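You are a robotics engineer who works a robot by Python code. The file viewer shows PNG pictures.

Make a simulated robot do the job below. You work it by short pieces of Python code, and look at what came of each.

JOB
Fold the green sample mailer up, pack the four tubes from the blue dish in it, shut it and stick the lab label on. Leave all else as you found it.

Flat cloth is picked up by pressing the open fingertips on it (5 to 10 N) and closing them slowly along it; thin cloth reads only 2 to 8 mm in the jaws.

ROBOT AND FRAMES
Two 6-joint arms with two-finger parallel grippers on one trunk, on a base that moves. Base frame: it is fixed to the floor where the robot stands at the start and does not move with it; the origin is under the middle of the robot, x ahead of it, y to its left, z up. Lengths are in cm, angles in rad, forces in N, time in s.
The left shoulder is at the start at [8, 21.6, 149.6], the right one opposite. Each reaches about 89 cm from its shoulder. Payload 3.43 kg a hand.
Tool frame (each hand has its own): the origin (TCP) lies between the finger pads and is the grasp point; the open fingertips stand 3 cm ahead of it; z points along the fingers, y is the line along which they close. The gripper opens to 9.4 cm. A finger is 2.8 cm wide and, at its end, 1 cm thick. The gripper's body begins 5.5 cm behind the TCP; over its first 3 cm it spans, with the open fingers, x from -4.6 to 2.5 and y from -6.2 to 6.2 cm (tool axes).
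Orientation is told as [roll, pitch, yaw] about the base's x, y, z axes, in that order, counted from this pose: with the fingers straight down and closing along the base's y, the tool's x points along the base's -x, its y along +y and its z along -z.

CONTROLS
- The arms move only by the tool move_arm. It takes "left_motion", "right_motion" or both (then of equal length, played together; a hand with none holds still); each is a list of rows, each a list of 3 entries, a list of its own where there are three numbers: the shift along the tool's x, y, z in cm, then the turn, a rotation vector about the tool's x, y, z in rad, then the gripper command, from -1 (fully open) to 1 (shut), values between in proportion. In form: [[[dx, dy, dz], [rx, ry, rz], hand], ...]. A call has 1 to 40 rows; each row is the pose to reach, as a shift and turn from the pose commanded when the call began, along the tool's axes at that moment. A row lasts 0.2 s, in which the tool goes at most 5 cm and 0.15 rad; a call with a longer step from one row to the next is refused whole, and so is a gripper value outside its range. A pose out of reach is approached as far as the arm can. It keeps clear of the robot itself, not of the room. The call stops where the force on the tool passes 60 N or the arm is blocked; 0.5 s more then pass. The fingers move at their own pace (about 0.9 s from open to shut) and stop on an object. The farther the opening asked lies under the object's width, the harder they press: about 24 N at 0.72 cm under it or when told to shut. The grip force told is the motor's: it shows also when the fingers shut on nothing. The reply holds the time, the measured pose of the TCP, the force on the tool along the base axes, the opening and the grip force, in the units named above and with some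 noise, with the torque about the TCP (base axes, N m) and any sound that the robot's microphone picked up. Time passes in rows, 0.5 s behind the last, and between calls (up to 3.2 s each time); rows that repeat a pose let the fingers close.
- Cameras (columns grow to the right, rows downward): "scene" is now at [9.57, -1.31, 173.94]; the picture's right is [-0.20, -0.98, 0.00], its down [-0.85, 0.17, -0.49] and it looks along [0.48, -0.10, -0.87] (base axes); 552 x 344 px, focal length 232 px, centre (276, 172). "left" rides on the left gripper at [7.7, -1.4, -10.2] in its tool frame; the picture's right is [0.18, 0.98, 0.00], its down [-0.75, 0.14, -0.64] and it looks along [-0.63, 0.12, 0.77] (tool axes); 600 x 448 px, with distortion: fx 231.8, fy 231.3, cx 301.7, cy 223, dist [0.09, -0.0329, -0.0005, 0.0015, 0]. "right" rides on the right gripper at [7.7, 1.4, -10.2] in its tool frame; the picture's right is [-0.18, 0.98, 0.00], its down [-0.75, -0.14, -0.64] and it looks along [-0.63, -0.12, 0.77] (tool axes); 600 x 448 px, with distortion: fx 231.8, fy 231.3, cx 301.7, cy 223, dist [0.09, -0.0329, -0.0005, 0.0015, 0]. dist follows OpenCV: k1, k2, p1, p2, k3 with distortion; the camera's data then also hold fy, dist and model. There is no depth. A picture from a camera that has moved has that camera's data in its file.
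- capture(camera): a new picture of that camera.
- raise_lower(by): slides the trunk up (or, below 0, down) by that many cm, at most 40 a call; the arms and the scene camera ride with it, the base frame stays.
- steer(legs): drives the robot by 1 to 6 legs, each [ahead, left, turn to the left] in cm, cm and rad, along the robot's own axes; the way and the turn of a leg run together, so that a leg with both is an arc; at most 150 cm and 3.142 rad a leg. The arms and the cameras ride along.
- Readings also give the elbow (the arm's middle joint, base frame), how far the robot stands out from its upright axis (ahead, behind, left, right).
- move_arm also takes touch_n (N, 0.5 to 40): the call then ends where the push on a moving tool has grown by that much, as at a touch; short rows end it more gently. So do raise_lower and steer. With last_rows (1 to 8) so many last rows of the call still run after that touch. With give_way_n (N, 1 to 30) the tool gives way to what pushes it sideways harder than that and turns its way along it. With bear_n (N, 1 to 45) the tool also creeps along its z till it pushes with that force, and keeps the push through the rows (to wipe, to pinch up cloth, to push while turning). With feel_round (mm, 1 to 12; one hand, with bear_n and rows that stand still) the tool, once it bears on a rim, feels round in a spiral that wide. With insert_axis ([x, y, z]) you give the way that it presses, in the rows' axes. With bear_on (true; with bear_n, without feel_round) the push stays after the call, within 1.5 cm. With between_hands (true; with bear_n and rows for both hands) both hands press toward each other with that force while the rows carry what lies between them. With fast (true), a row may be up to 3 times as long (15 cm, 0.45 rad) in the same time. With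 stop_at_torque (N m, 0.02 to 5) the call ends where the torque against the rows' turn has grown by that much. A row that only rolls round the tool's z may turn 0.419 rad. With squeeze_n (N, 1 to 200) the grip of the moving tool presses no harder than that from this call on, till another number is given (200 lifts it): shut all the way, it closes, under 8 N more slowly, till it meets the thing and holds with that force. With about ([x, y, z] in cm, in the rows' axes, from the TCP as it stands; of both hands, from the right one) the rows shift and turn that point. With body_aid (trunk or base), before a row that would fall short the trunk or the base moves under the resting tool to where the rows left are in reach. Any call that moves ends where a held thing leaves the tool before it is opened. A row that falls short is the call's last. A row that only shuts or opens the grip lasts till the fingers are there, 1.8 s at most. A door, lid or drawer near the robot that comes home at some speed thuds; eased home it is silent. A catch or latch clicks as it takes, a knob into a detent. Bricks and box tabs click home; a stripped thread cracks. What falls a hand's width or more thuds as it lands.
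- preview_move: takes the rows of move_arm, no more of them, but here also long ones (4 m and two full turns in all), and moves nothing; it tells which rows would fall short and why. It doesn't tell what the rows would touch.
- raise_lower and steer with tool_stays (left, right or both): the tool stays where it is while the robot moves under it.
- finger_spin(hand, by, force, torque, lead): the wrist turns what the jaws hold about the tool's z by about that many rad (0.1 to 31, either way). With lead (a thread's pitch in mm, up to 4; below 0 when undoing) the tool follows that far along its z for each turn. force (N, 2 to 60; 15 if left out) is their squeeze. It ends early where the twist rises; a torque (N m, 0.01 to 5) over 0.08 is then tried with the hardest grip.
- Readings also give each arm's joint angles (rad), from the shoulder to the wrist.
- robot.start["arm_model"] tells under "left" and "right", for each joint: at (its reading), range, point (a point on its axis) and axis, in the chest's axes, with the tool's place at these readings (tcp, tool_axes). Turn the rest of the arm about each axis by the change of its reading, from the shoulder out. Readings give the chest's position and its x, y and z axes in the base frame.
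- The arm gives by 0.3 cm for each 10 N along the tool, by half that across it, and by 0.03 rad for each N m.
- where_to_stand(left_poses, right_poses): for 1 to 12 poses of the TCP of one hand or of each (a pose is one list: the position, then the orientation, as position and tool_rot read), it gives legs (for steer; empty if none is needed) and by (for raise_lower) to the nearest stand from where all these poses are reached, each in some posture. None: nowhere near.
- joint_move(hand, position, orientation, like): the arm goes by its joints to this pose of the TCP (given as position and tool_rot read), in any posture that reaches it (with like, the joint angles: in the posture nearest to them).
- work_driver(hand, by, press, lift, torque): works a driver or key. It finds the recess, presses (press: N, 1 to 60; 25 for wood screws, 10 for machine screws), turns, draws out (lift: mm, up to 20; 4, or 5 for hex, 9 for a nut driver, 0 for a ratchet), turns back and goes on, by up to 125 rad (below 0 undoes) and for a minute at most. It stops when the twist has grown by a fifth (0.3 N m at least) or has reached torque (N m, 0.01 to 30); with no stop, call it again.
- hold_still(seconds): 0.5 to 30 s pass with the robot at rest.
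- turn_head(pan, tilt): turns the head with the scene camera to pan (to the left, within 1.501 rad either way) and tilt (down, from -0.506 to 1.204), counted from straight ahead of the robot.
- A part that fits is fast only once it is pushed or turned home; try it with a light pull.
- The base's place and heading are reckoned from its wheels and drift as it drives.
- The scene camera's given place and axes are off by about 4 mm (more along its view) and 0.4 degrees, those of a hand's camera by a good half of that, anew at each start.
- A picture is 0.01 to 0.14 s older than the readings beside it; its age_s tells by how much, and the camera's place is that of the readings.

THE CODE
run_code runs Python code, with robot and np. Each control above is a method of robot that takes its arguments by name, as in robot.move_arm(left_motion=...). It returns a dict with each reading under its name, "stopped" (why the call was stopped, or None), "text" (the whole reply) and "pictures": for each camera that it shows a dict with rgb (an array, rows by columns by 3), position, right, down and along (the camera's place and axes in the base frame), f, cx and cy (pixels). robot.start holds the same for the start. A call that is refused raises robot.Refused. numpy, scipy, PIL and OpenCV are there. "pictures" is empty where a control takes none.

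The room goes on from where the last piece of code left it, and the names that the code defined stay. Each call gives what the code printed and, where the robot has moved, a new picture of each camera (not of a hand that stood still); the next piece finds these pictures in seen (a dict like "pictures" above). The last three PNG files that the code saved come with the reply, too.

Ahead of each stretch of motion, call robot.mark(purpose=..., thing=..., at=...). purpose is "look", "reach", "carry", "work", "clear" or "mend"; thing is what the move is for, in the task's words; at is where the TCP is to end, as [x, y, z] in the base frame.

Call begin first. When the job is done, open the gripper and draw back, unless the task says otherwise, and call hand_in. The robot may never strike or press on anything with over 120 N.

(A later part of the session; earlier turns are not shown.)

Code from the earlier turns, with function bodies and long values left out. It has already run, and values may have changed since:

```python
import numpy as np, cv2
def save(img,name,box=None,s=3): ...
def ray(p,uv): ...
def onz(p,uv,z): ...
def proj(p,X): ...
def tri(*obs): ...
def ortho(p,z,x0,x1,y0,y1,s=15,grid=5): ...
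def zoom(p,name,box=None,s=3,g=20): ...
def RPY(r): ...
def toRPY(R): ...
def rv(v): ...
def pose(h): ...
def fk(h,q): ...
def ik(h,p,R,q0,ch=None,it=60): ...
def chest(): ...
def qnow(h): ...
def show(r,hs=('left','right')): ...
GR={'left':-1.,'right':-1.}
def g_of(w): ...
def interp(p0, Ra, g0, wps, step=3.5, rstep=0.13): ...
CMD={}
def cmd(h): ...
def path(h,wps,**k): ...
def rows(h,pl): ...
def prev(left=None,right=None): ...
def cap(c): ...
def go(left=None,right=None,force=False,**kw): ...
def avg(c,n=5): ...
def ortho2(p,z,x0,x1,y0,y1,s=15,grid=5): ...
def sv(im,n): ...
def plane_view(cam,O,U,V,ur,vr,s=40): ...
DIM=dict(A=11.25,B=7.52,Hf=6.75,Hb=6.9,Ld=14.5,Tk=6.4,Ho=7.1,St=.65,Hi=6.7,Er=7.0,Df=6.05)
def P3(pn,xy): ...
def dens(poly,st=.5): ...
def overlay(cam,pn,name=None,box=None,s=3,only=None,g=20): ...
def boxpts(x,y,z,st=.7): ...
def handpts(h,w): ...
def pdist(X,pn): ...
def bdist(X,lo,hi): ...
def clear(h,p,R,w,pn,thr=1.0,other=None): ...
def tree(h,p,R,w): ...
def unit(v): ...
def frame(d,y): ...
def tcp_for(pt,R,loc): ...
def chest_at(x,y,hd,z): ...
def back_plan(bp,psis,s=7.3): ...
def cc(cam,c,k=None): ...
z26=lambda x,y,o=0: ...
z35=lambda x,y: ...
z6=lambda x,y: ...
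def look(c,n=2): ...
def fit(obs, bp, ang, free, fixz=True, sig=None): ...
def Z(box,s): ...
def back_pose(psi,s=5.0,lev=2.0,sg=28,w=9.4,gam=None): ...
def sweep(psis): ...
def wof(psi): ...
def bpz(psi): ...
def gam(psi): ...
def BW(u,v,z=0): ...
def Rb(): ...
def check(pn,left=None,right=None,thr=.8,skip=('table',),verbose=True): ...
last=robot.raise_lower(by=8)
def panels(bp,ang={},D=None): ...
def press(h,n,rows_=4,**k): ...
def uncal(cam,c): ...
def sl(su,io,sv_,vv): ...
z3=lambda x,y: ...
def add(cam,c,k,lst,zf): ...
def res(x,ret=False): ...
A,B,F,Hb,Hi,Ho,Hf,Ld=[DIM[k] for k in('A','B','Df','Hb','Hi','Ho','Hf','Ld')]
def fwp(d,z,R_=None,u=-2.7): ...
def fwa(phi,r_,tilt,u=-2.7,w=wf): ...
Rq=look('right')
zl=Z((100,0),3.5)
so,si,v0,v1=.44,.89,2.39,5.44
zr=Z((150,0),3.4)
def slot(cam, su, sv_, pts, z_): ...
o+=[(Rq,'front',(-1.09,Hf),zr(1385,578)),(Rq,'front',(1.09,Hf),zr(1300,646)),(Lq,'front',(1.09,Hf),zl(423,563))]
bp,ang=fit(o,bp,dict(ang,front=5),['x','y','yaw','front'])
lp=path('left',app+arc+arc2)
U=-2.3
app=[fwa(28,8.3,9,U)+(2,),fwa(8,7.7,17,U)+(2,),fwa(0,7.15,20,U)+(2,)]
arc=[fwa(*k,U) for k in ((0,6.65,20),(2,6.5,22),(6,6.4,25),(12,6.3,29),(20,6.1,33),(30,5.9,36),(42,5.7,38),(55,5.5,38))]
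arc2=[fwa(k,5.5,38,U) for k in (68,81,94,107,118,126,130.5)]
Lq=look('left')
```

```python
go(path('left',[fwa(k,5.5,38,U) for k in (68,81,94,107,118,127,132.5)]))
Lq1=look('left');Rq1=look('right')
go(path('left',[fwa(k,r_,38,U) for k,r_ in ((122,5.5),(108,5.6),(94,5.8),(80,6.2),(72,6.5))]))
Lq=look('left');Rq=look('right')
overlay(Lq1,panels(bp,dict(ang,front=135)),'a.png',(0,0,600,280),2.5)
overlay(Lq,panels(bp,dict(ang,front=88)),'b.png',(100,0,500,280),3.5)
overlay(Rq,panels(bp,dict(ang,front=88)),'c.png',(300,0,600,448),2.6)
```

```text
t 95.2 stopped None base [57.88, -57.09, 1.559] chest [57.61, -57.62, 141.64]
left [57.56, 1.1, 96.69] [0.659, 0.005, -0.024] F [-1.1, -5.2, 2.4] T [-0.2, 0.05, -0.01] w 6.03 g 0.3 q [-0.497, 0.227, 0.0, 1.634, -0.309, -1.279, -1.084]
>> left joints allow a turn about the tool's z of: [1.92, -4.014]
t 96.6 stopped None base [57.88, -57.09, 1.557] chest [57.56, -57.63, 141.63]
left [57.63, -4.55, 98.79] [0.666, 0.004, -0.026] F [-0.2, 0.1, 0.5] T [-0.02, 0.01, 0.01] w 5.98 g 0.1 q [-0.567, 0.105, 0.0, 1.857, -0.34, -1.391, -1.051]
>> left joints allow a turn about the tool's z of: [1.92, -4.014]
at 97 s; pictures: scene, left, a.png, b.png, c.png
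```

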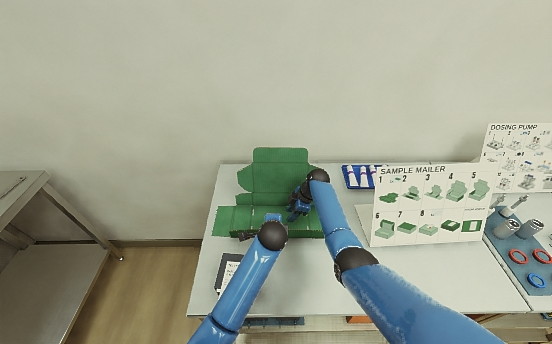

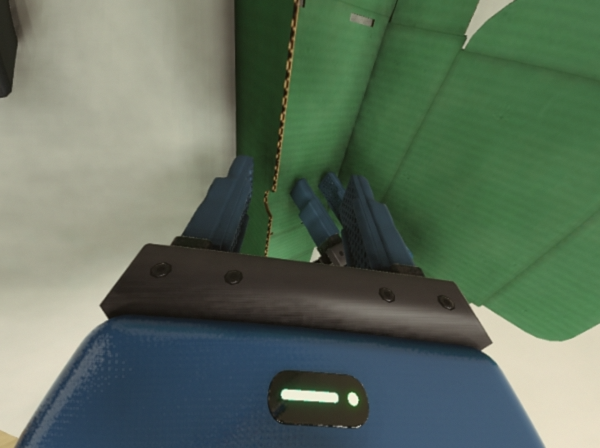

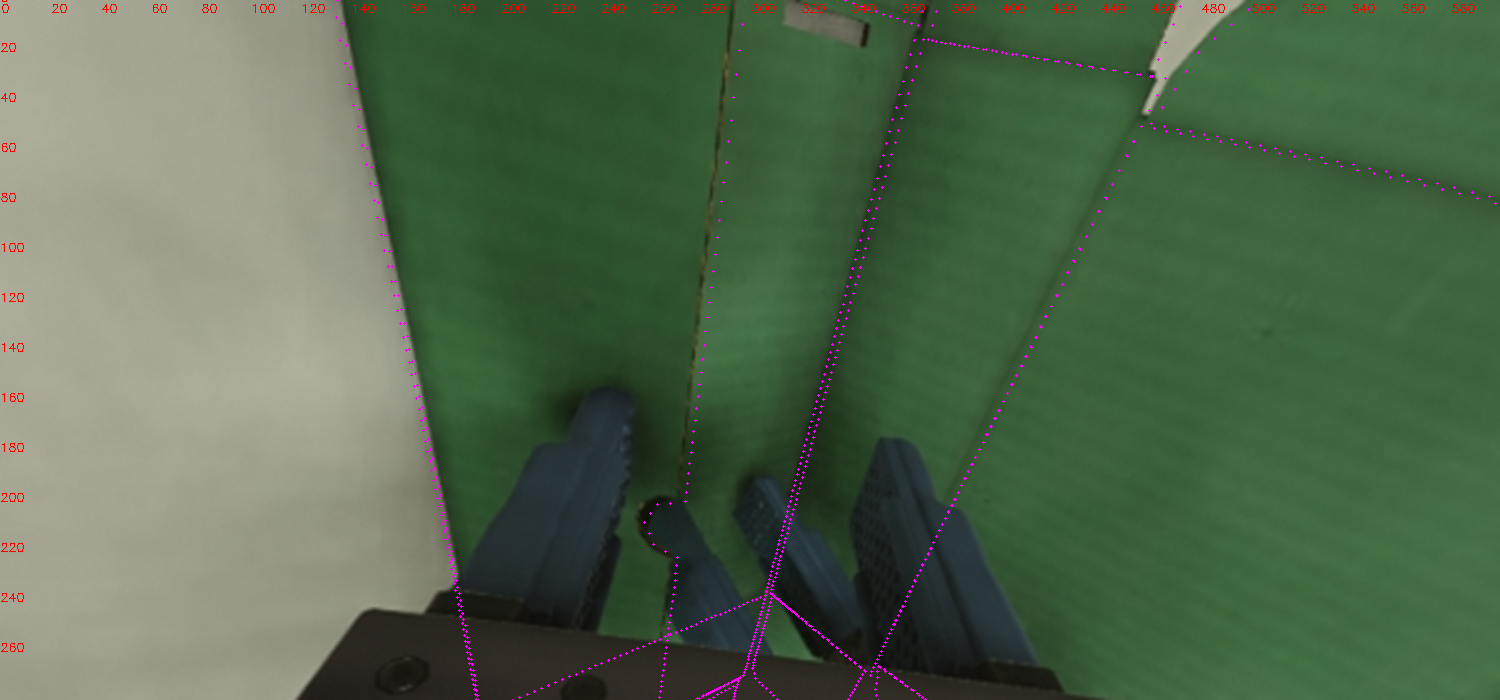

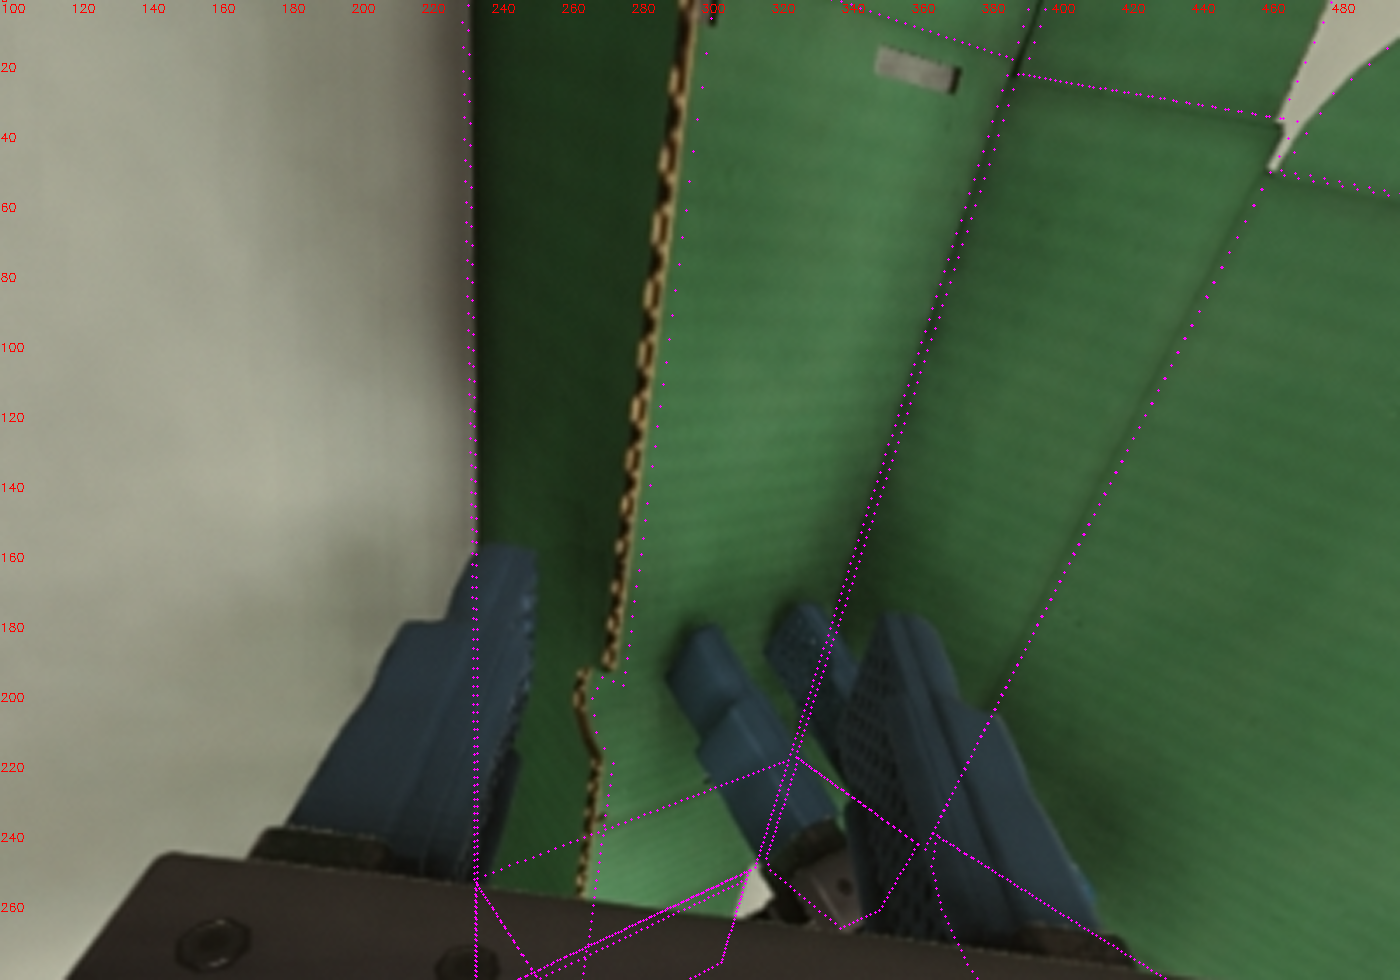

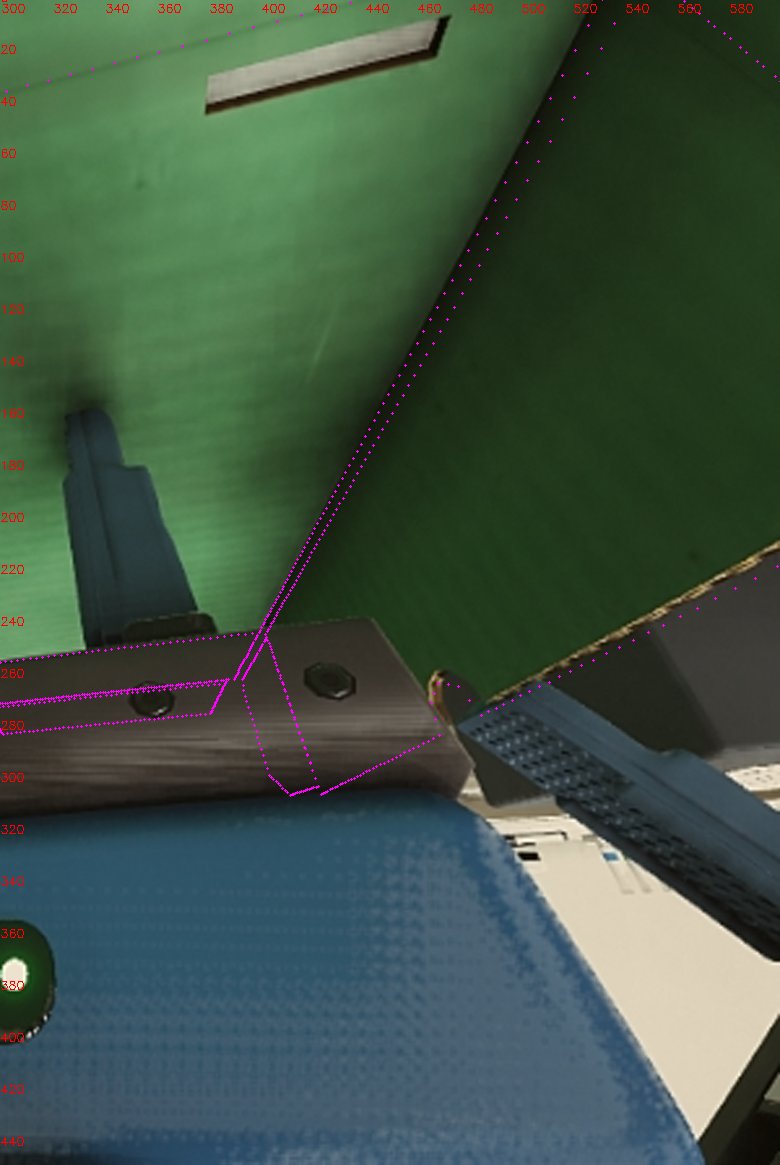

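```python
DIM['h']=-.05;ang['front']=87
bp_old=bp;bpT=(48.5,0.8,88.22,bp[3],0,0)
def sideR(s,eps,gam):
    # tool pointing inward-down by eps, swung toward the back by gam; closing direction in the u-z plane, camera toward the robot
    e,g=np.radians(eps),np.radians(gam)
    d0=np.array([-s*np.cos(e),0,-np.sin(e)]);up=np.array([-s*np.sin(e),0,np.cos(e)])
    return Rb()@frame(d0*np.cos(g)+np.array([0,1,0])*np.sin(g),up*s)
def fingers(w): 
    H=handpts('left',w);return np.r_[H['f+'],H['f-']]
def touch_pose(pnl,xy,R_,w=0.0,tip=(0,0,3),pts=None):
    # tool placed so its fingers just touch the outer face of the panel, with the tip over xy
    Rp,t,poly=pnl;p=P3(pnl,xy)-R_@np.array(tip,float);X=fingers(w) if pts is None else pts
    q=(X@R_.T+p-t)@Rp;ins=pdist(np.c_[q[:,:2],np.zeros(len(q))],(np.eye(3),np.zeros(3),poly))<.12
    return p-Rp[:,2]*(q[ins,2].max()+.24)
def ear_path(n,s,R_,ths,hgt=3.0,rad=5.0):
    out=[]
    for th in ths:
        pn_=panels(bp,dict(ang,**{n:th}));sg=np.sign(pn_[n][2][1,0])
        out.append((touch_pose(pn_[n],(sg*hgt,rad),R_),R_,1.0,pn_))
    return out
bp=bpT;Re=sideR(-1,34,23);print(Re[:,2])
ths=[0,12,28,45,62,80,97,112,126]
ef=ear_path('efL',-1,Re,ths);ang['efL']=85;eb=ear_path('ebL',-1,Re,ths);ang['efL']=0
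pre_ef=ef[0][0]+[-.5,-1.6,0]
q=qnow('left')
for e in ef+eb:
    q,er,_=ik('left',e[0],Re,q);print(e[0].round(1),q.round(2),round(er,2),clear('left',e[0],Re,0,e[3],.8))
bp=bp_old
p,Rr=pose('left');pr,Rq_=pose('right');CMD.clear()
sh=np.array([bpT[0]-bp[0],bpT[1]-bp[1],0])
lp=path('left',[(p+[-1,-2,4],Rr,g_of(5),2),(np.array([41,-11,105.]),rv([0,-.35,0])@rv([0,0,.6])@rv([-.35,0,0])@Rr,g_of(2),6),(pre_ef+[-1.5,-1.5,4],Re,1,6),(pre_ef,Re,1,2)])
rp=path('right',[(pr+[0,0,1.15],Rq_,GR['right'],3),(pr+[0,0,1.15]+sh,Rq_,GR['right'],10)])
pns=[panels((*(np.array(bp[:3])+sh*np.clip((i-2)/10,0,1)),bp[3]),ang) for i in range(len(lp))]
check(pns,lp,[(a-[0,0,1.15],b,g) for a,b,g in rp]);prev(lp,rp)
```

```text
[ 0.772  0.373 -0.515]
[29.7 -9.1 92.6] [ 0.61  0.11  1.49  1.03 -1.71 -0.31] 0.0 ['f+/efL 0.3', 'f-/efL 0.2']
[29.5 -8.  92.7] [ 0.6   0.14  1.45  1.03 -1.7  -0.31] 0.0 ['f+/efL 0.4', 'f-/efL 0.2']
[29.7 -6.4 92.8] [ 0.58  0.17  1.41  1.03 -1.68 -0.31] 0.0 ['f+/efL 0.5', 'f-/efL 0.2']
[30.4 -4.9 92.9] [ 0.55  0.2   1.38  1.03 -1.64 -0.29] 0.0 ['f+/efL 0.7', 'f-/efL 0.2']
[31.7 -3.6 92.9] [ 0.51  0.21  1.36  1.03 -1.61 -0.28] 0.0 ['f+/efL 0.8', 'f-/efL 0.2']
[33.  -2.9 93. ] [ 0.47  0.21  1.36  1.03 -1.58 -0.26] 0.0 ['f+/efL 0.8', 'f-/efL 0.2']
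[34.1 -2.5 93. ] [ 0.44  0.21  1.36  1.03 -1.56 -0.24] 0.02 ['f+/efL 0.8', 'f-/efL 0.2']
[35.2 -2.4 93. ] [ 0.42  0.2   1.38  1.03 -1.54 -0.22] 0.02 ['f+/efL 0.7', 'f-/efL 0.2']
[36.4 -2.6 93. ] [ 0.4   0.18  1.4   1.03 -1.52 -0.21] 0.0 ['f+/efL 0.7', 'f-/efL 0.2']
[30.2 10.9 92.3] [ 0.41  0.87  0.22  1.1  -1.27 -0.65] 0.37 ['f+/ebL 0.5', 'f-/ebL 0.2']
[29.7  9.3 92.5] [ 0.43  1.04  0.03  1.15 -1.22 -0.86] 8.91 ['f+/ebL 0.6', 'f-/ebL 0.2']
[29.8  7.2 92.8] [ 0.41  2.16  0.03  1.11 -1.9  -3.  ] 106.86 ['f+/ebL 0.6', 'f-/ebL 0.2']
[30.2  5.6 92.9] [ 0.42  2.16  0.03  1.   -1.69 -3.  ] 107.28 ['f+/ebL 0.7', 'f-/ebL 0.2']
[31.1  4.2 93.1] [ 0.42  2.16  0.03  1.   -1.46 -3.  ] 109.09 ['f+/ebL 0.8', 'f-/ebL 0.2']
[32.7  3.1 93.2] [ 0.41  2.16  0.03  1.12 -1.25 -3.  ] 112.15 ['f-/ebL 0.2']
[34.6  2.7 93.3] [ 0.4   2.16  0.03  1.37 -1.11 -3.  ] 116.47 ['f+/ebL 0.8', 'f-/ebL 0.2']
[36.2  2.8 93.3] [ 0.38  2.16  0.03  1.71 -1.14 -3.  ] 120.89 ['f+/ebL 0.7', 'f-/ebL 0.2']
[37.1  3.1 93.2] [ 0.37  2.16  0.03  1.99 -1.42 -3.  ] 121.97 ['f+/ebL 0.6', 'f-/ebL 0.2']
0 right [64.9  6.2 90.8] ['f+/base 0.0', 'f+/table -0.5', 'f-/base 0.0', 'f-/table -0.5', 'body/back 0.1', 'body/lid 0.0', 'body/dR 0.4']
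1 right [64.9  6.2 91.2] ['f+/base 0.0', 'f+/table -0.2', 'f-/base 0.0', 'f-/table -0.1', 'body/back 0.3', 'body/lid 0.0', 'body/dR 0.5']
2 right [64.9  6.2 91.6] ['f+/base 0.0', 'f+/table 0.2', 'f-/base 0.0', 'f-/table 0.3', 'body/back 0.7', 'body/lid 0.0', 'body/dR 0.5']
3 right [63.8  5.9 91.6] ['f+/base 0.0', 'f+/table 0.2', 'f-/base 0.0', 'f-/table 0.3', 'body/back 0.7', 'body/lid 0.0', 'body/dR 0.5']
4 right [62.6  5.5 91.6] ['f+/base 0.0', 'f+/table 0.2', 'f-/base 0.0', 'f-/table 0.3', 'body/back 0.7', 'body/lid 0.0', 'body/dR 0.5']
5 right [61.5  5.2 91.6] ['f+/base 0.0', 'f+/table 0.2', 'f-/base 0.0', 'f-/table 0.3', 'body/back 0.7', 'body/lid 0.0', 'body/dR 0.5']
6 right [60.3  4.8 91.6] ['f+/base 0.0', 'f+/table 0.2', 'f-/base 0.0', 'f-/table 0.3', 'body/back 0.7', 'body/lid 0.0', 'body/dR 0.5']
7 right [59.2  4.5 91.6] ['f+/base 0.0', 'f+/table 0.2', 'f-/base 0.0', 'f-/table 0.3', 'body/back 0.7', 'body/lid 0.0', 'body/dR 0.5']
8 left [ 41. -11. 105.] ['IK 0.5']
8 right [58.   4.2 91.6] ['f+/base 0.0', 'f+/table 0.2', 'f-/base 0.0', 'f-/table 0.3', 'body/back 0.7', 'body/lid 0.0', 'body/dR 0.5']
9 left [ 39.8 -11.1 104.2] ['IK 0.2']
9 right [56.9  3.8 91.6] ['f+/base 0.0', 'f+/table 0.2', 'f-/base 0.0', 'f-/table 0.3', 'body/back 0.7', 'body/lid 0.0', 'body/dR 0.5']
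10 right [55.7  3.5 91.6] ['f+/base 0.0', 'f+/table 0.2', 'f-/base 0.0', 'f-/table 0.3', 'body/back 0.7', 'body/lid 0.0', 'body/dR 0.5']
11 right [54.6  3.1 91.6] ['f+/base 0.0', 'f+/table 0.2', 'f-/base 0.0', 'f-/table 0.3', 'body/back 0.7', 'body/lid 0.0', 'body/dR 0.5']
12 right [53.4  2.8 91.6] ['f+/base 0.0', 'f+/table 0.2', 'f-/base 0.0', 'f-/table 0.3', 'body/back 0.7', 'body/lid 0.0', 'body/dR 0.5']
13 right [53.4  2.8 91.6] ['f+/base 0.0', 'f+/table 0.2', 'f-/base 0.0', 'f-/table 0.3', 'body/back 0.7', 'body/lid 0.0', 'body/dR 0.5']
14 right [53.4  2.8 91.6] ['f+/base 0.0', 'f+/table 0.2', 'f-/base 0.0', 'f-/table 0.3', 'body/back 0.7', 'body/lid 0.0', 'body/dR 0.5']
15 right [53.4  2.8 91.6] ['f+/base 0.0', 'f+/table 0.2', 'f-/base 0.0', 'f-/table 0.3', 'body/back 0.7', 'body/lid 0.0', 'body/dR 0.5']
16 right [53.4  2.8 91.6] ['f+/base 0.0', 'f+/table 0.2', 'f-/base 0.0', 'f-/table 0.3', 'body/back 0.7', 'body/lid 0.0', 'body/dR 0.5']
17 right [53.4  2.8 91.6] ['f+/base 0.0', 'f+/table 0.2', 'f-/base 0.0', 'f-/table 0.3', 'body/back 0.7', 'body/lid 0.0', 'body/dR 0.5']
18 right [53.4  2.8 91.6] ['f+/base 0.0', 'f+/table 0.2', 'f-/base 0.0', 'f-/table 0.3', 'body/back 0.7', 'body/lid 0.0', 'body/dR 0.5']
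19 right [53.4  2.8 91.6] ['f+/base 0.0', 'f+/table 0.2', 'f-/base 0.0', 'f-/table 0.3', 'body/back 0.7', 'body/lid 0.0', 'body/dR 0.5']
20 right [53.4  2.8 91.6] ['f+/base 0.0', 'f+/table 0.2', 'f-/base 0.0', 'f-/table 0.3', 'body/back 0.7', 'body/lid 0.0', 'body/dR 0.5']
21 right [53.4  2.8 91.6] ['f+/base 0.0', 'f+/table 0.2', 'f-/base 0.0', 'f-/table 0.3', 'body/back 0.7', 'body/lid 0.0', 'body/dR 0.5']
n 22 {'left': array([ 0.65,  0.08,  1.52,  1.03, -1.75, -0.33]), 'right': array([-0.35,  0.6 ,  0.97,  0.36, -1.44, -1.24])}
22 rows: every row is in reach
at 97 s; pictures: scene
```

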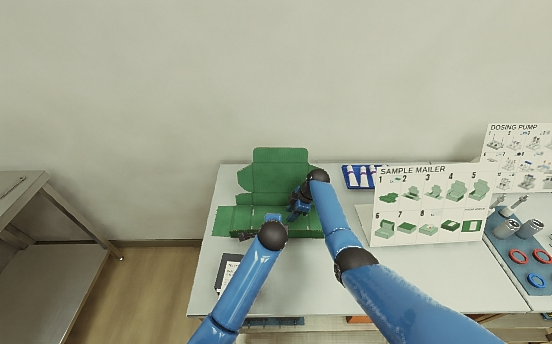

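```python
sh=np.array([48.5-bp[0],0.4-bp[1],0]);pe=pre_ef+[0,-.9,0]
lp=path('left',[(p+[-1,-2,4],Rr,g_of(5),2),(np.array([41,-10,104.5]),rv([.1,0,0])@rv([0,-.35,0])@rv([0,0,.6])@rv([-.35,0,0])@Rr,g_of(2),6),(pe+[-1.5,-1.5,4],Re,1,6),(pe,Re,1,2)])
rp=path('right',[(pr+[0,0,1.1],Rq_,GR['right'],3),(pr+[0,0,1.1]+sh,Rq_,GR['right'],12)])
robot.mark(purpose='carry',thing='green sample mailer (slide to the end of the bench)',at=(pr+sh).tolist())
go(lp,rp)
Lq=look('left');Rq=look('right');Sq=look('scene')
bp=(48.5,.4,88.22,bp[3],0,0)
overlay(Sq,panels(bp,ang),'a.png',(170,130,350,280),7)
overlay(Rq,panels(bp,ang),'b.png',(0,0,600,300),2.6)
overlay(Lq,panels(bp,ang),'c.png',(0,0,600,300),2.6)
```

```text
!! right off by [ 0.08 -0.25 -1.05]
t 101.5 stopped None base [57.89, -57.09, 1.557] chest [57.84, -57.22, 141.79]
left [29.14, -11.42, 92.47] [-1.018, -0.218, 1.887] F [0.3, 0.2, -0.3] T [-0.03, -0.01, 0.01] w 0.0 g 19.0 q [0.672, 0.059, 0.0, 1.539, 1.026, -1.765, -0.337]
right [53.51, 2.15, 91.6] [-0.004, -0.377, 3.122] F [4.1, 0.8, 10.4] T [-0.07, -0.13, 0.01] w 3.51 g 0.0 q [-0.356, 0.576, 0.0, 1.025, 0.353, -1.466, -1.223]
>> left joints allow a turn about the tool's z of: [2.618, -3.316]
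>> right joints allow a turn about the tool's z of: [4.189, -1.745]
at 101 s; pictures: scene, right, left, a.png, b.png, c.png
```

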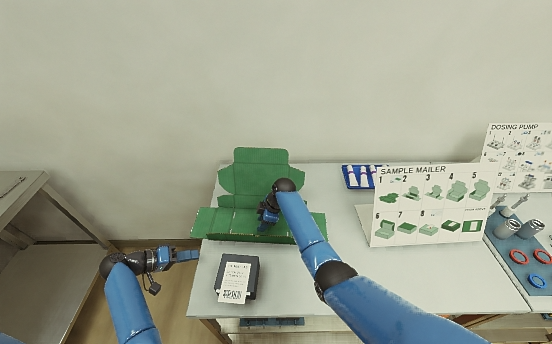

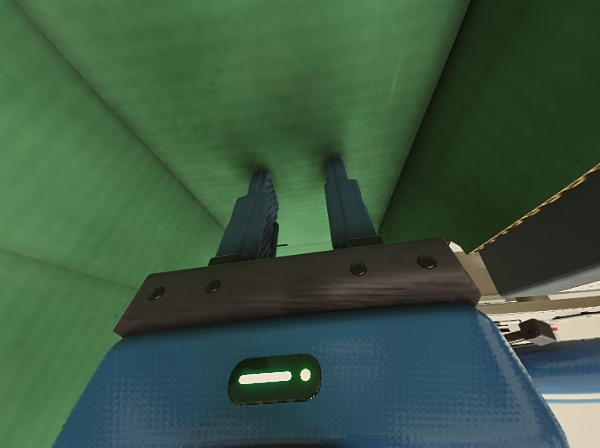

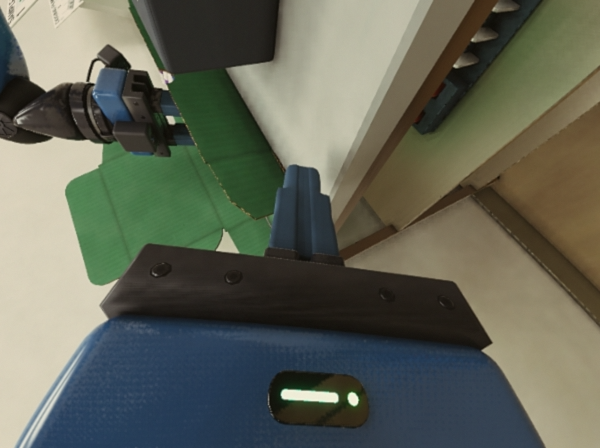

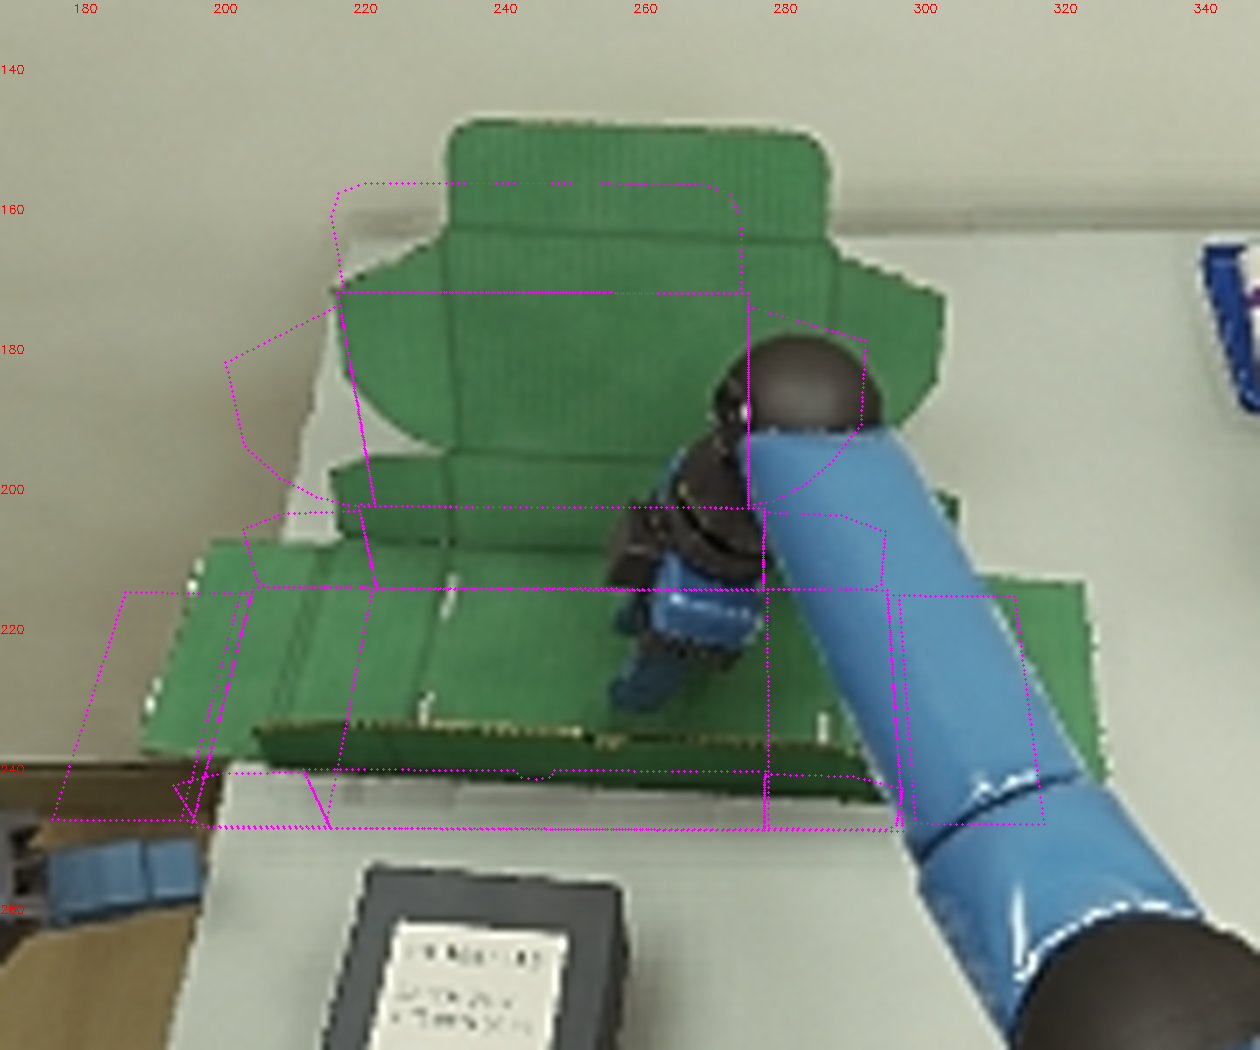

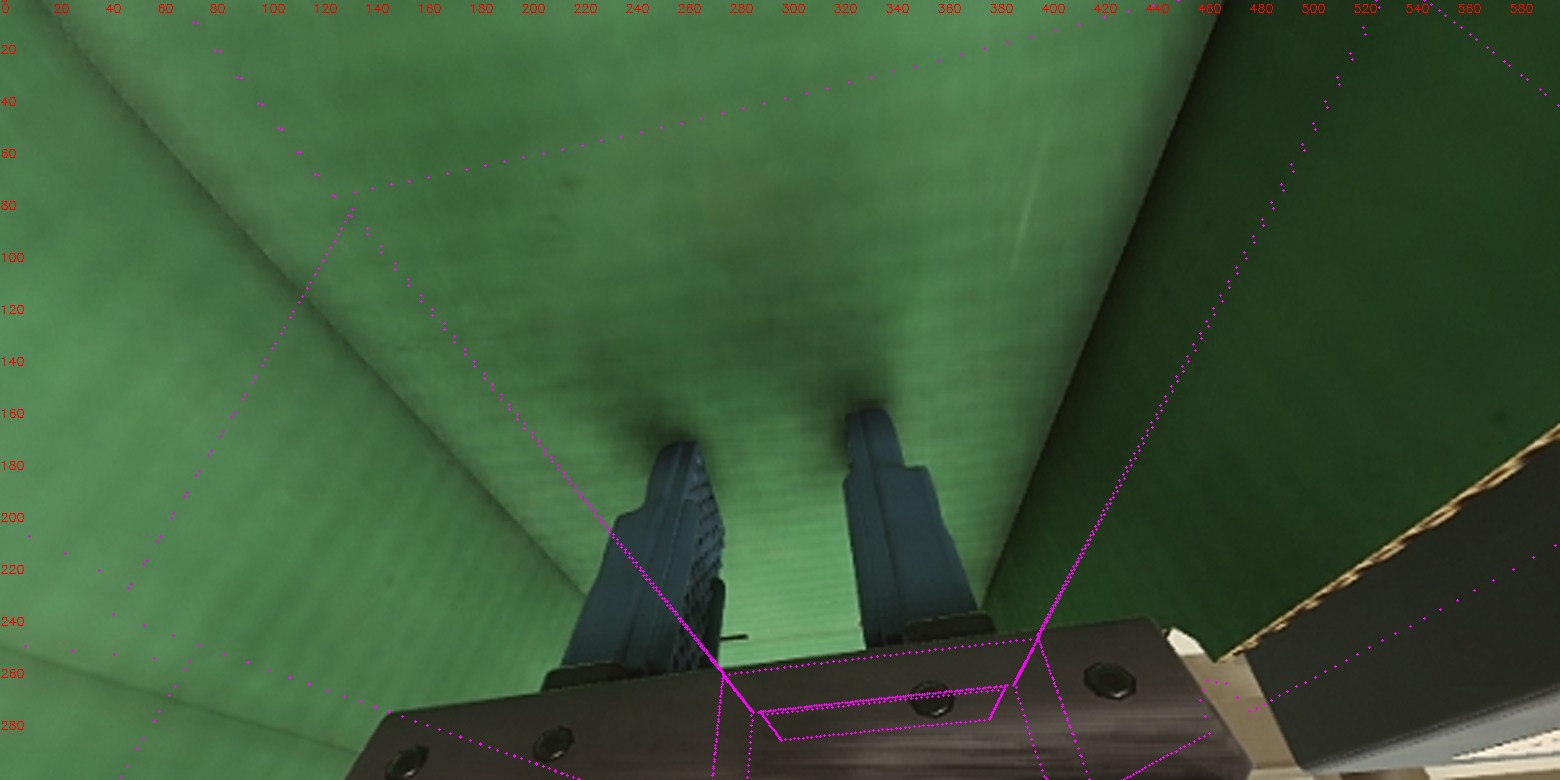

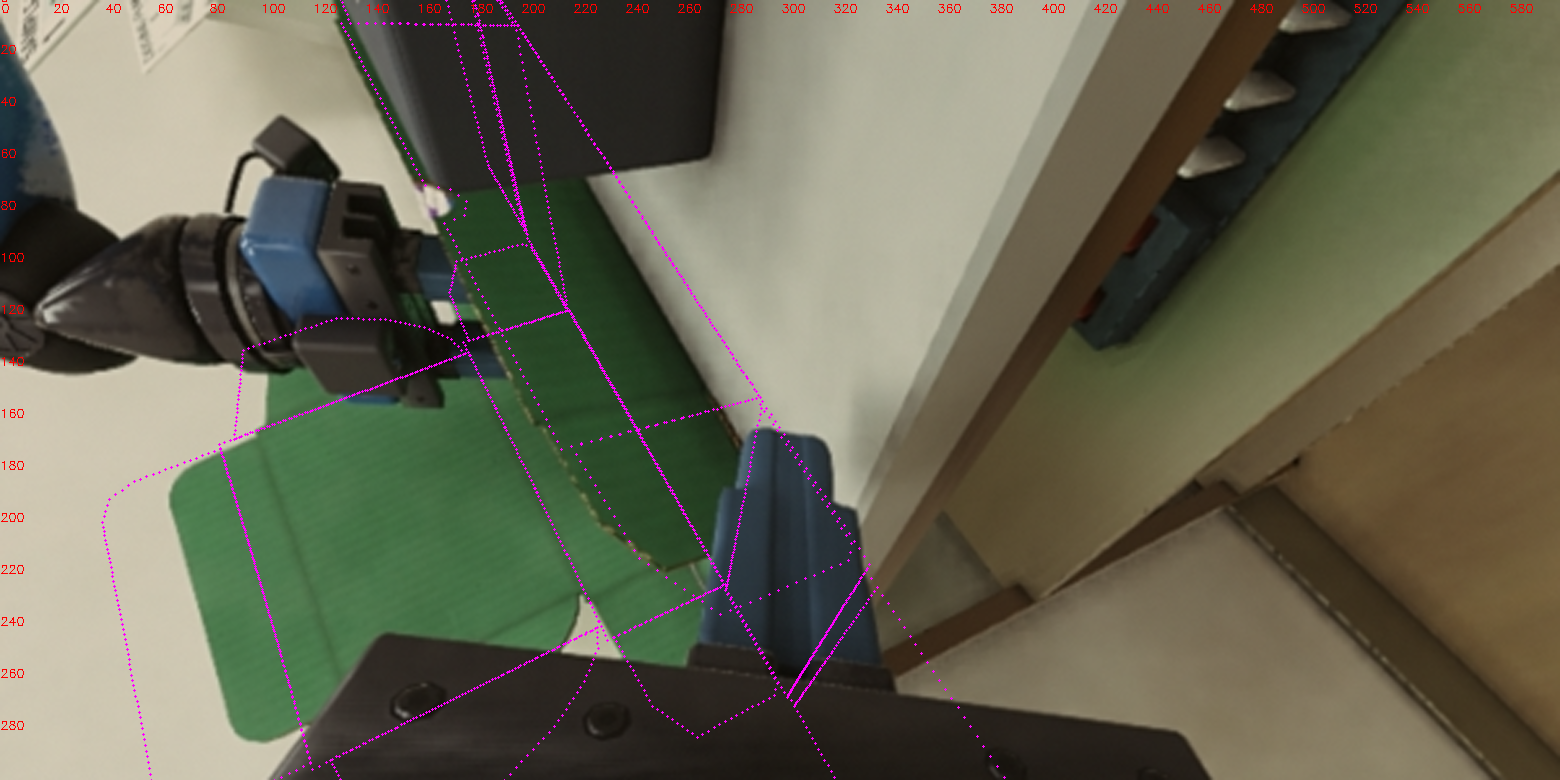

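```python
zs=Z((170,130),7);zl=zr=z26
o=[(Sq,'dR',(-11.7,F),zs(945,297)),(Sq,'dL',(11.7,F),zs(331,290)),(Sq,'iR',(-B+.4,Hi),zs(1084,583)),(Sq,'iL',(-B+.4,Hi),zs(141,751)),(Sq,'iL',(B-.4,Hi),zs(208,542)),(Sq,'lid',(-DIM['l'],Ld),zs(443,234)),(Sq,'lid',(DIM['l'],Ld),zs(833,240)),(Sq,'ebL',(5.05,6.83),zs(331,470)),
(Rq,'front',(-1.09,Hf),zr(1216,661)),(Lq,'efL',(-5.05,6.83),zl(666,571)),(Lq,'efL',(-6.35,4.33),zl(603,526)),(Lq,'lid',(-DIM['l'],0),zl(581,596)),(Lq,'front',(1.09,Hf),zl(433,217))]
bp,ang=fit(o,(53.4,3.3,88.22,-.07,0,0),ang,['x','y','yaw','front','back','lid'])
pn=panels(bp,ang)
overlay(Sq,pn,'a.png',(170,130,350,280),7);overlay(Rq,pn,'b.png',(0,0,600,300),2.6);overlay(Lq,pn,'c.png',(0,0,600,300),2.6)
def ikq(h,p,R_,ch=None):
    best=None
    for q0 in (qnow(h),np.array([0,.5,1.2,.8 if h=='left' else -.8,-1.3,0])):
        r_=ik(h,p,R_,q0,ch)
        if best is None or r_[1]<best[1]-.01:best=r_
    return best
for g_ in (23,33,40):
    Re=sideR(-1,36,g_);e=ear_path('ebL',-1,Re,[0,30,60])
    for k in e:
        print(g_,k[0].round(1),[ (ikq('left',k[0],Re,chest_at(57.8,-57.2,1.557,z_))[0][2].round(2),round(ikq('left',k[0],Re,chest_at(57.8,-57.2,1.557,z_))[1],1)) for z_ in (141.7,135)],clear('left',k[0],Re,0,k[3],.8))
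```

```text
fit [52.36   2.952 88.22  -0.077  0.     0.   ] {'back': 75.4, 'lid': -0.5, 'dR': 2.0, 'dL': 22.0, 'front': 82.3, 'efL': 0.0} res [0.1 0.2 0.6 0.2 0.9 0.8 0.6 0.3 2.7 1.4 2.  1.3 2. ]
23 [34.7 14.7 91.8] [(np.float64(0.03), np.float64(2.3)), (np.float64(0.53), np.float64(0.0))] ['f+/ebL 0.6', 'f-/ebL 0.2']
23 [34.  10.7 92.9] [(np.float64(0.56), np.float64(0.0)), (np.float64(0.95), np.float64(0.0))] ['f+/ebL 0.7', 'f-/ebL 0.2']
23 [35.2  8.  93.6] [(np.float64(0.89), np.float64(0.0)), (np.float64(1.16), np.float64(0.0))] ['f-/ebL 0.2']
33 [35.  15.5 91.4] [(np.float64(0.07), np.float64(1.1)), (np.float64(0.77), np.float64(0.0))] ['f+/table 0.6', 'f-/ebL 0.3', 'body/iL 0.0']
33 [33.9 10.8 92.6] [(np.float64(0.81), np.float64(0.0)), (np.float64(1.11), np.float64(0.0))] ['f-/ebL 0.3']
33 [35.2  7.5 93.4] [(np.float64(1.08), np.float64(0.0)), (np.float64(1.32), np.float64(0.0))] ['f-/ebL 0.2']
40 [35.2 15.9 91. ] [(np.float64(0.22), np.float64(0.3)), (np.float64(0.86), np.float64(0.0))] ['f+/table 0.3', 'f-/ebL 0.2', 'body/iL 0.0']
40 [34.  10.7 92.4] [(np.float64(0.93), np.float64(0.0)), (np.float64(1.21), np.float64(0.0))] ['f-/ebL 0.2', 'body/iL 0.7', 'cam/efL 0.6']
40 [35.4  7.3 93.3] [(np.float64(1.18), np.float64(0.0)), (np.float64(1.41), np.float64(0.0))] ['f-/ebL 0.2']
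at 101 s; pictures: a.png, b.png, c.png
```

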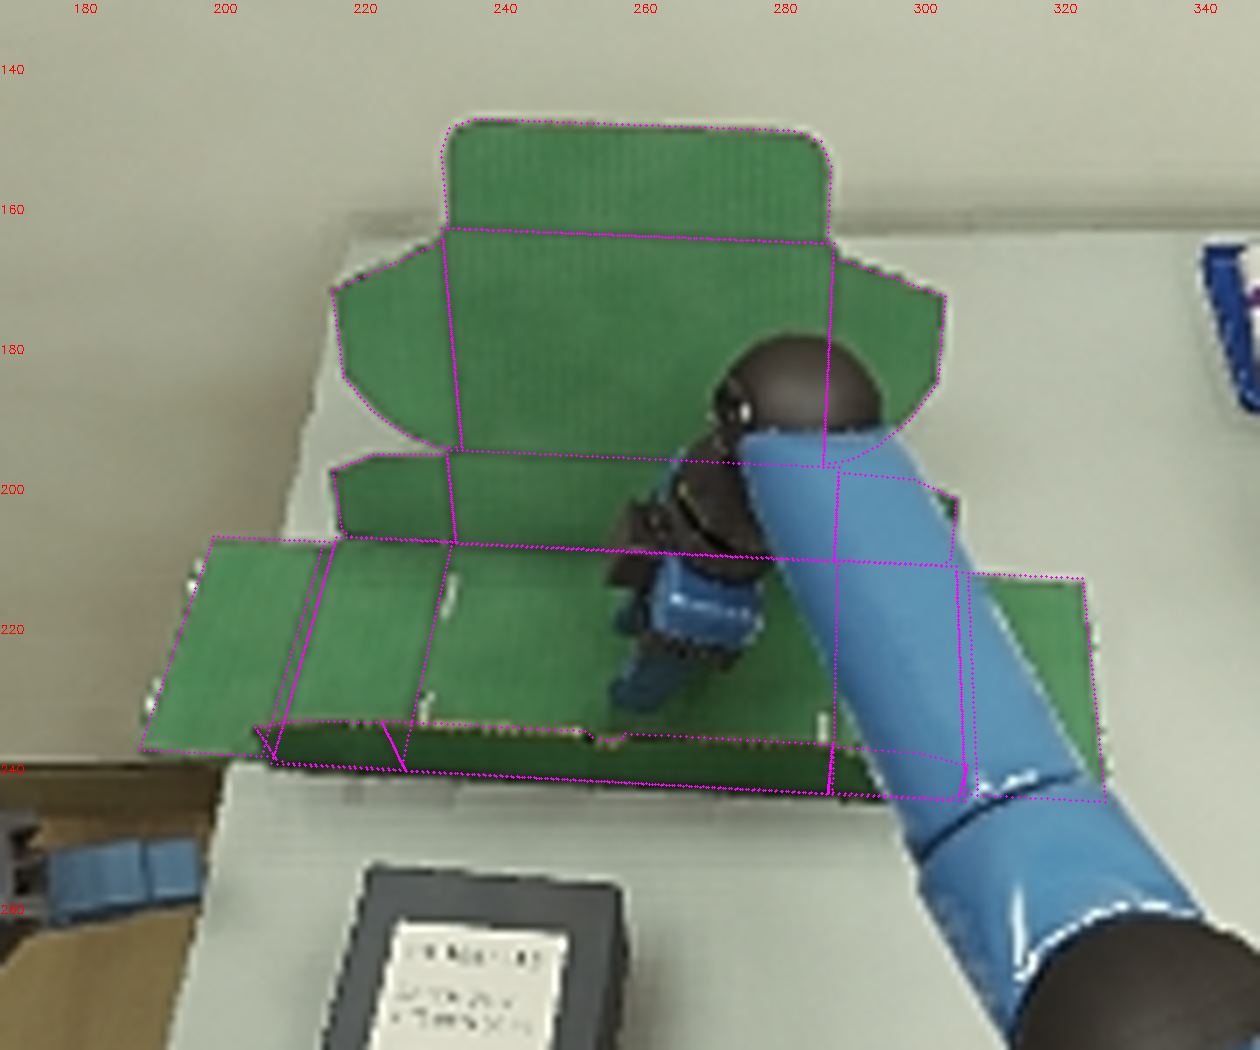

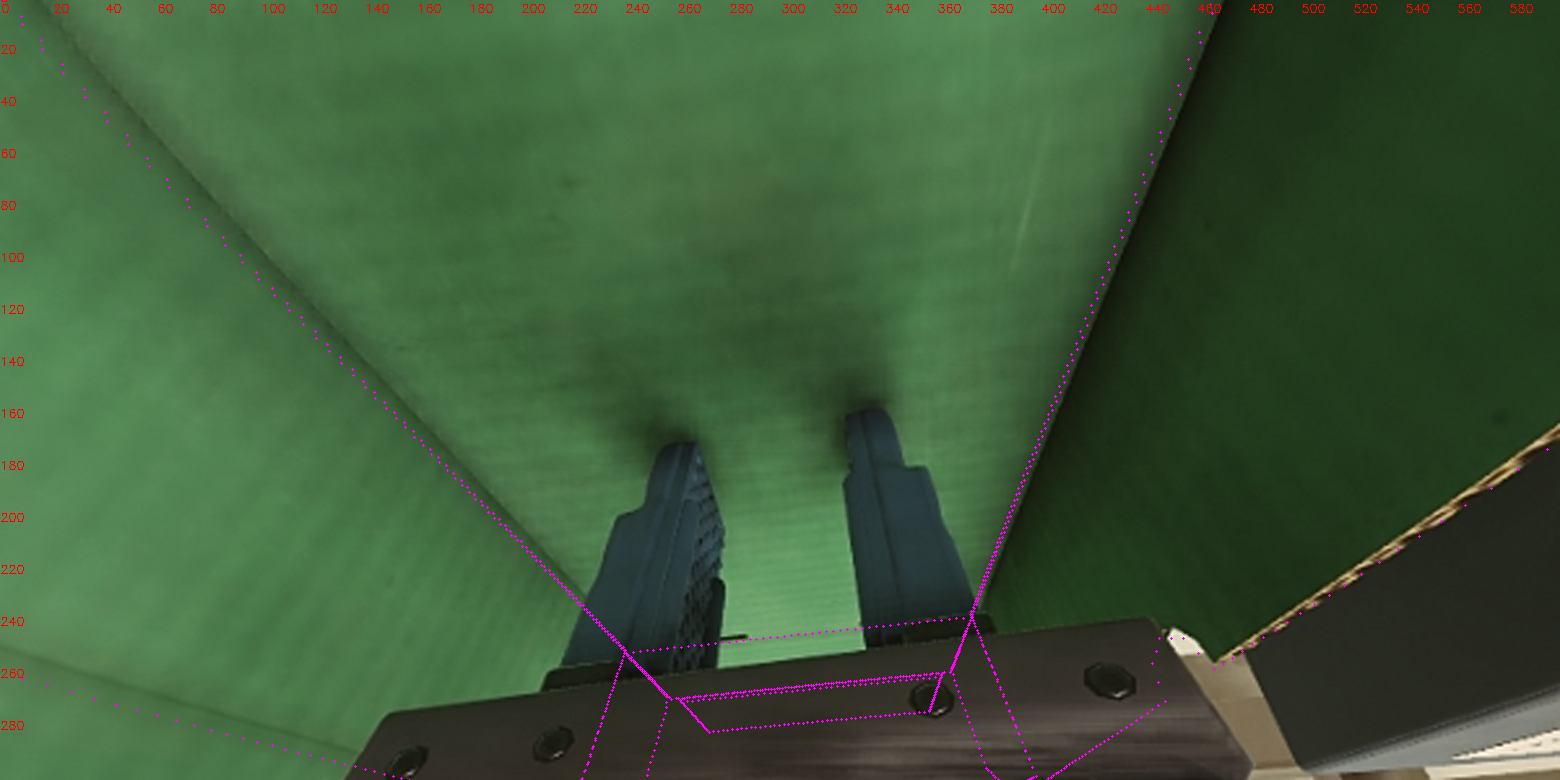

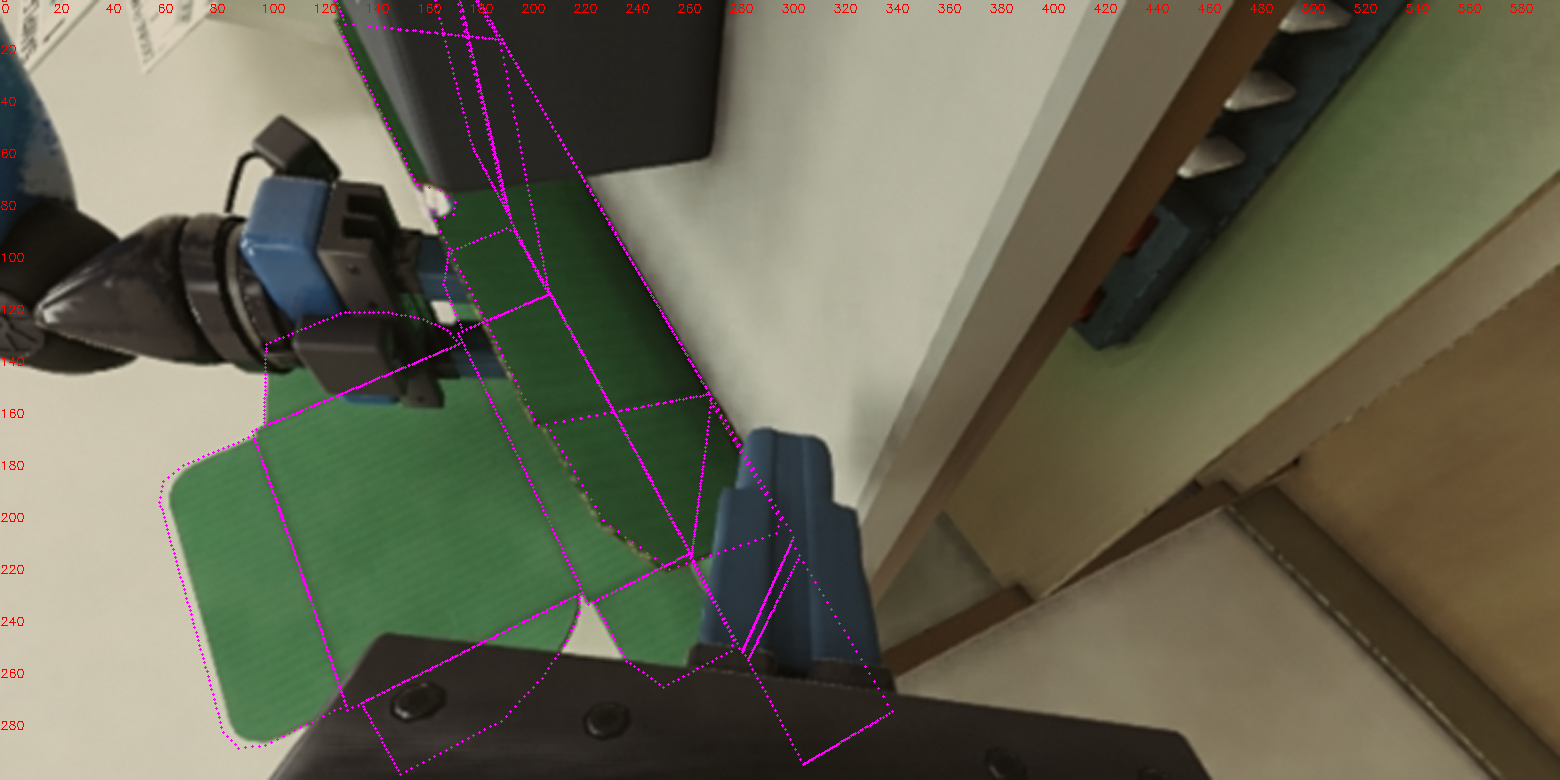

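```python
bp=(52.36,2.8,88.22,-.077,0,0);ang.update(back=75,lid=-.5,front=83.5)
robot.mark(purpose='reach',thing='green sample mailer (left ears)',at=last['left_position'])
last=robot.raise_lower(by=-7.5,tool_stays='both');CMD.clear();show(last)
robot.mark(purpose='work',thing='green sample mailer (hold the base down)',at=last['right_position'])
press('right',22)
Re=sideR(-1,38,22)
ths=[0,12,28,45,62,80,97,112,128]
ef=ear_path('efL',-1,Re,ths);eb=ear_path('ebL',-1,Re,ths,hgt=3.6)
q=qnow('left')
for e in ef+eb:
    q,er,_=ikq('left',e[0],Re);pn_=dict(e[3]);
    if any(e is k for k in eb): pn_['efL']=panels(bp,dict(ang,efL=85))['efL']
    print(e[0].round(1),q.round(2),round(er,2),clear('left',e[0],Re,0,pn_,.8))
```

```text
t 103.1 stopped None base [57.89, -57.09, 1.557] chest [57.74, -57.36, 134.28]
left [29.18, -11.42, 92.5] [-1.016, -0.218, 1.887] F [0.6, -0.3, 0.3] T [0.0, -0.02, 0.02] w 0.0 g 19.2 q [0.67, 0.065, 0.0, 1.765, 1.077, -1.878, -0.129]
right [53.48, 2.12, 91.65] [-0.002, -0.377, 3.12] F [3.4, 0.8, 10.8] T [-0.09, -0.16, -0.04] w 3.49 g 0.1 q [-0.356, 0.583, 0.0, 1.243, 0.353, -1.679, -1.143]
t 104.1 stopped None base [57.89, -57.09, 1.557] chest [57.75, -57.48, 134.4]
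right [53.49, 2.12, 91.64] [-0.004, -0.379, 3.122] F [4.3, -0.7, 21.5] T [-0.22, -0.18, -0.06] w 3.49 g 0.1 q [-0.356, 0.585, 0.0, 1.236, 0.354, -1.674, -1.147]
>> right joints allow a turn about the tool's z of: [4.014, -1.745]
[33.1 -6.2 92.7] [ 0.49  0.16  1.69  0.99 -1.79 -0.1 ] 0.0 ['f+/efL 0.3', 'f-/efL 0.2']
[33.  -5.2 92.8] [ 0.48  0.19  1.66  0.99 -1.78 -0.1 ] 0.0 ['f+/efL 0.5', 'f-/efL 0.2']
[33.2 -3.7 93. ] [ 0.46  0.22  1.61  0.99 -1.76 -0.09] 0.0 ['f+/efL 0.6', 'f-/efL 0.2']
[34.  -2.1 93.2] [ 0.43  0.25  1.58  0.98 -1.73 -0.08] 0.0 ['f+/efL 0.7', 'f-/efL 0.2']
[35.3 -0.9 93.3] [ 0.39  0.27  1.56  0.97 -1.7  -0.06] 0.0 ['f-/efL 0.2']
[36.8 -0.2 93.4] [ 0.36  0.27  1.55  0.97 -1.67 -0.04] 0.0 ['f-/efL 0.2']
[37.9  0.1 93.4] [ 0.33  0.27  1.56  0.96 -1.65 -0.02] 0.0 ['f-/efL 0.2']
[39.   0.1 93.5] [ 0.31  0.26  1.57  0.96 -1.64 -0.01] 0.0 ['f+/efL 0.8', 'f-/efL 0.2']
[40.3 -0.2 93.4] [ 0.28  0.24  1.59  0.95 -1.62  0.01] 0.01 ['f+/efL 0.7', 'f-/efL 0.2']
[34.7 14.6 92.5] [ 0.3   0.81  0.62  0.97 -1.41 -0.34] 0.0 ['f+/ebL 0.5', 'f-/ebL 0.2']
[34.1 13.2 92.9] [ 0.32  0.73  0.78  0.97 -1.46 -0.28] 0.0 ['f+/ebL 0.8', 'f-/ebL 0.2']
[34.  11.  93.5] [ 0.33  0.64  0.97  0.96 -1.53 -0.21] 0.01 ['f+/ebL 0.8', 'f-/ebL 0.2']
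[34.5  9.3 93.9] [ 0.34  0.57  1.1   0.96 -1.57 -0.16] 0.0 ['f-/ebL 0.2']
[35.3  7.9 94.3] [ 0.33  0.52  1.2   0.96 -1.59 -0.11] 0.0 ['f-/ebL 0.2']
[36.9  6.7 94.6] [ 0.31  0.47  1.29  0.96 -1.6  -0.07] 0.0 ['f-/ebL 0.2']
[38.7  6.2 94.7] [ 0.28  0.44  1.34  0.95 -1.58 -0.03] 0.0 ['f-/ebL 0.2']
[40.3  6.2 94.6] [ 0.25  0.43  1.36  0.94 -1.56 -0.01] 0.0 ['f+/ebL 0.7', 'f-/ebL 0.2']
[41.5  6.5 94.5] [ 0.22  0.43  1.36  0.94 -1.54  0.  ] 0.0 ['f+/ebL 0.6', 'f-/ebL 0.2']
at 104 s; pictures: scene
```

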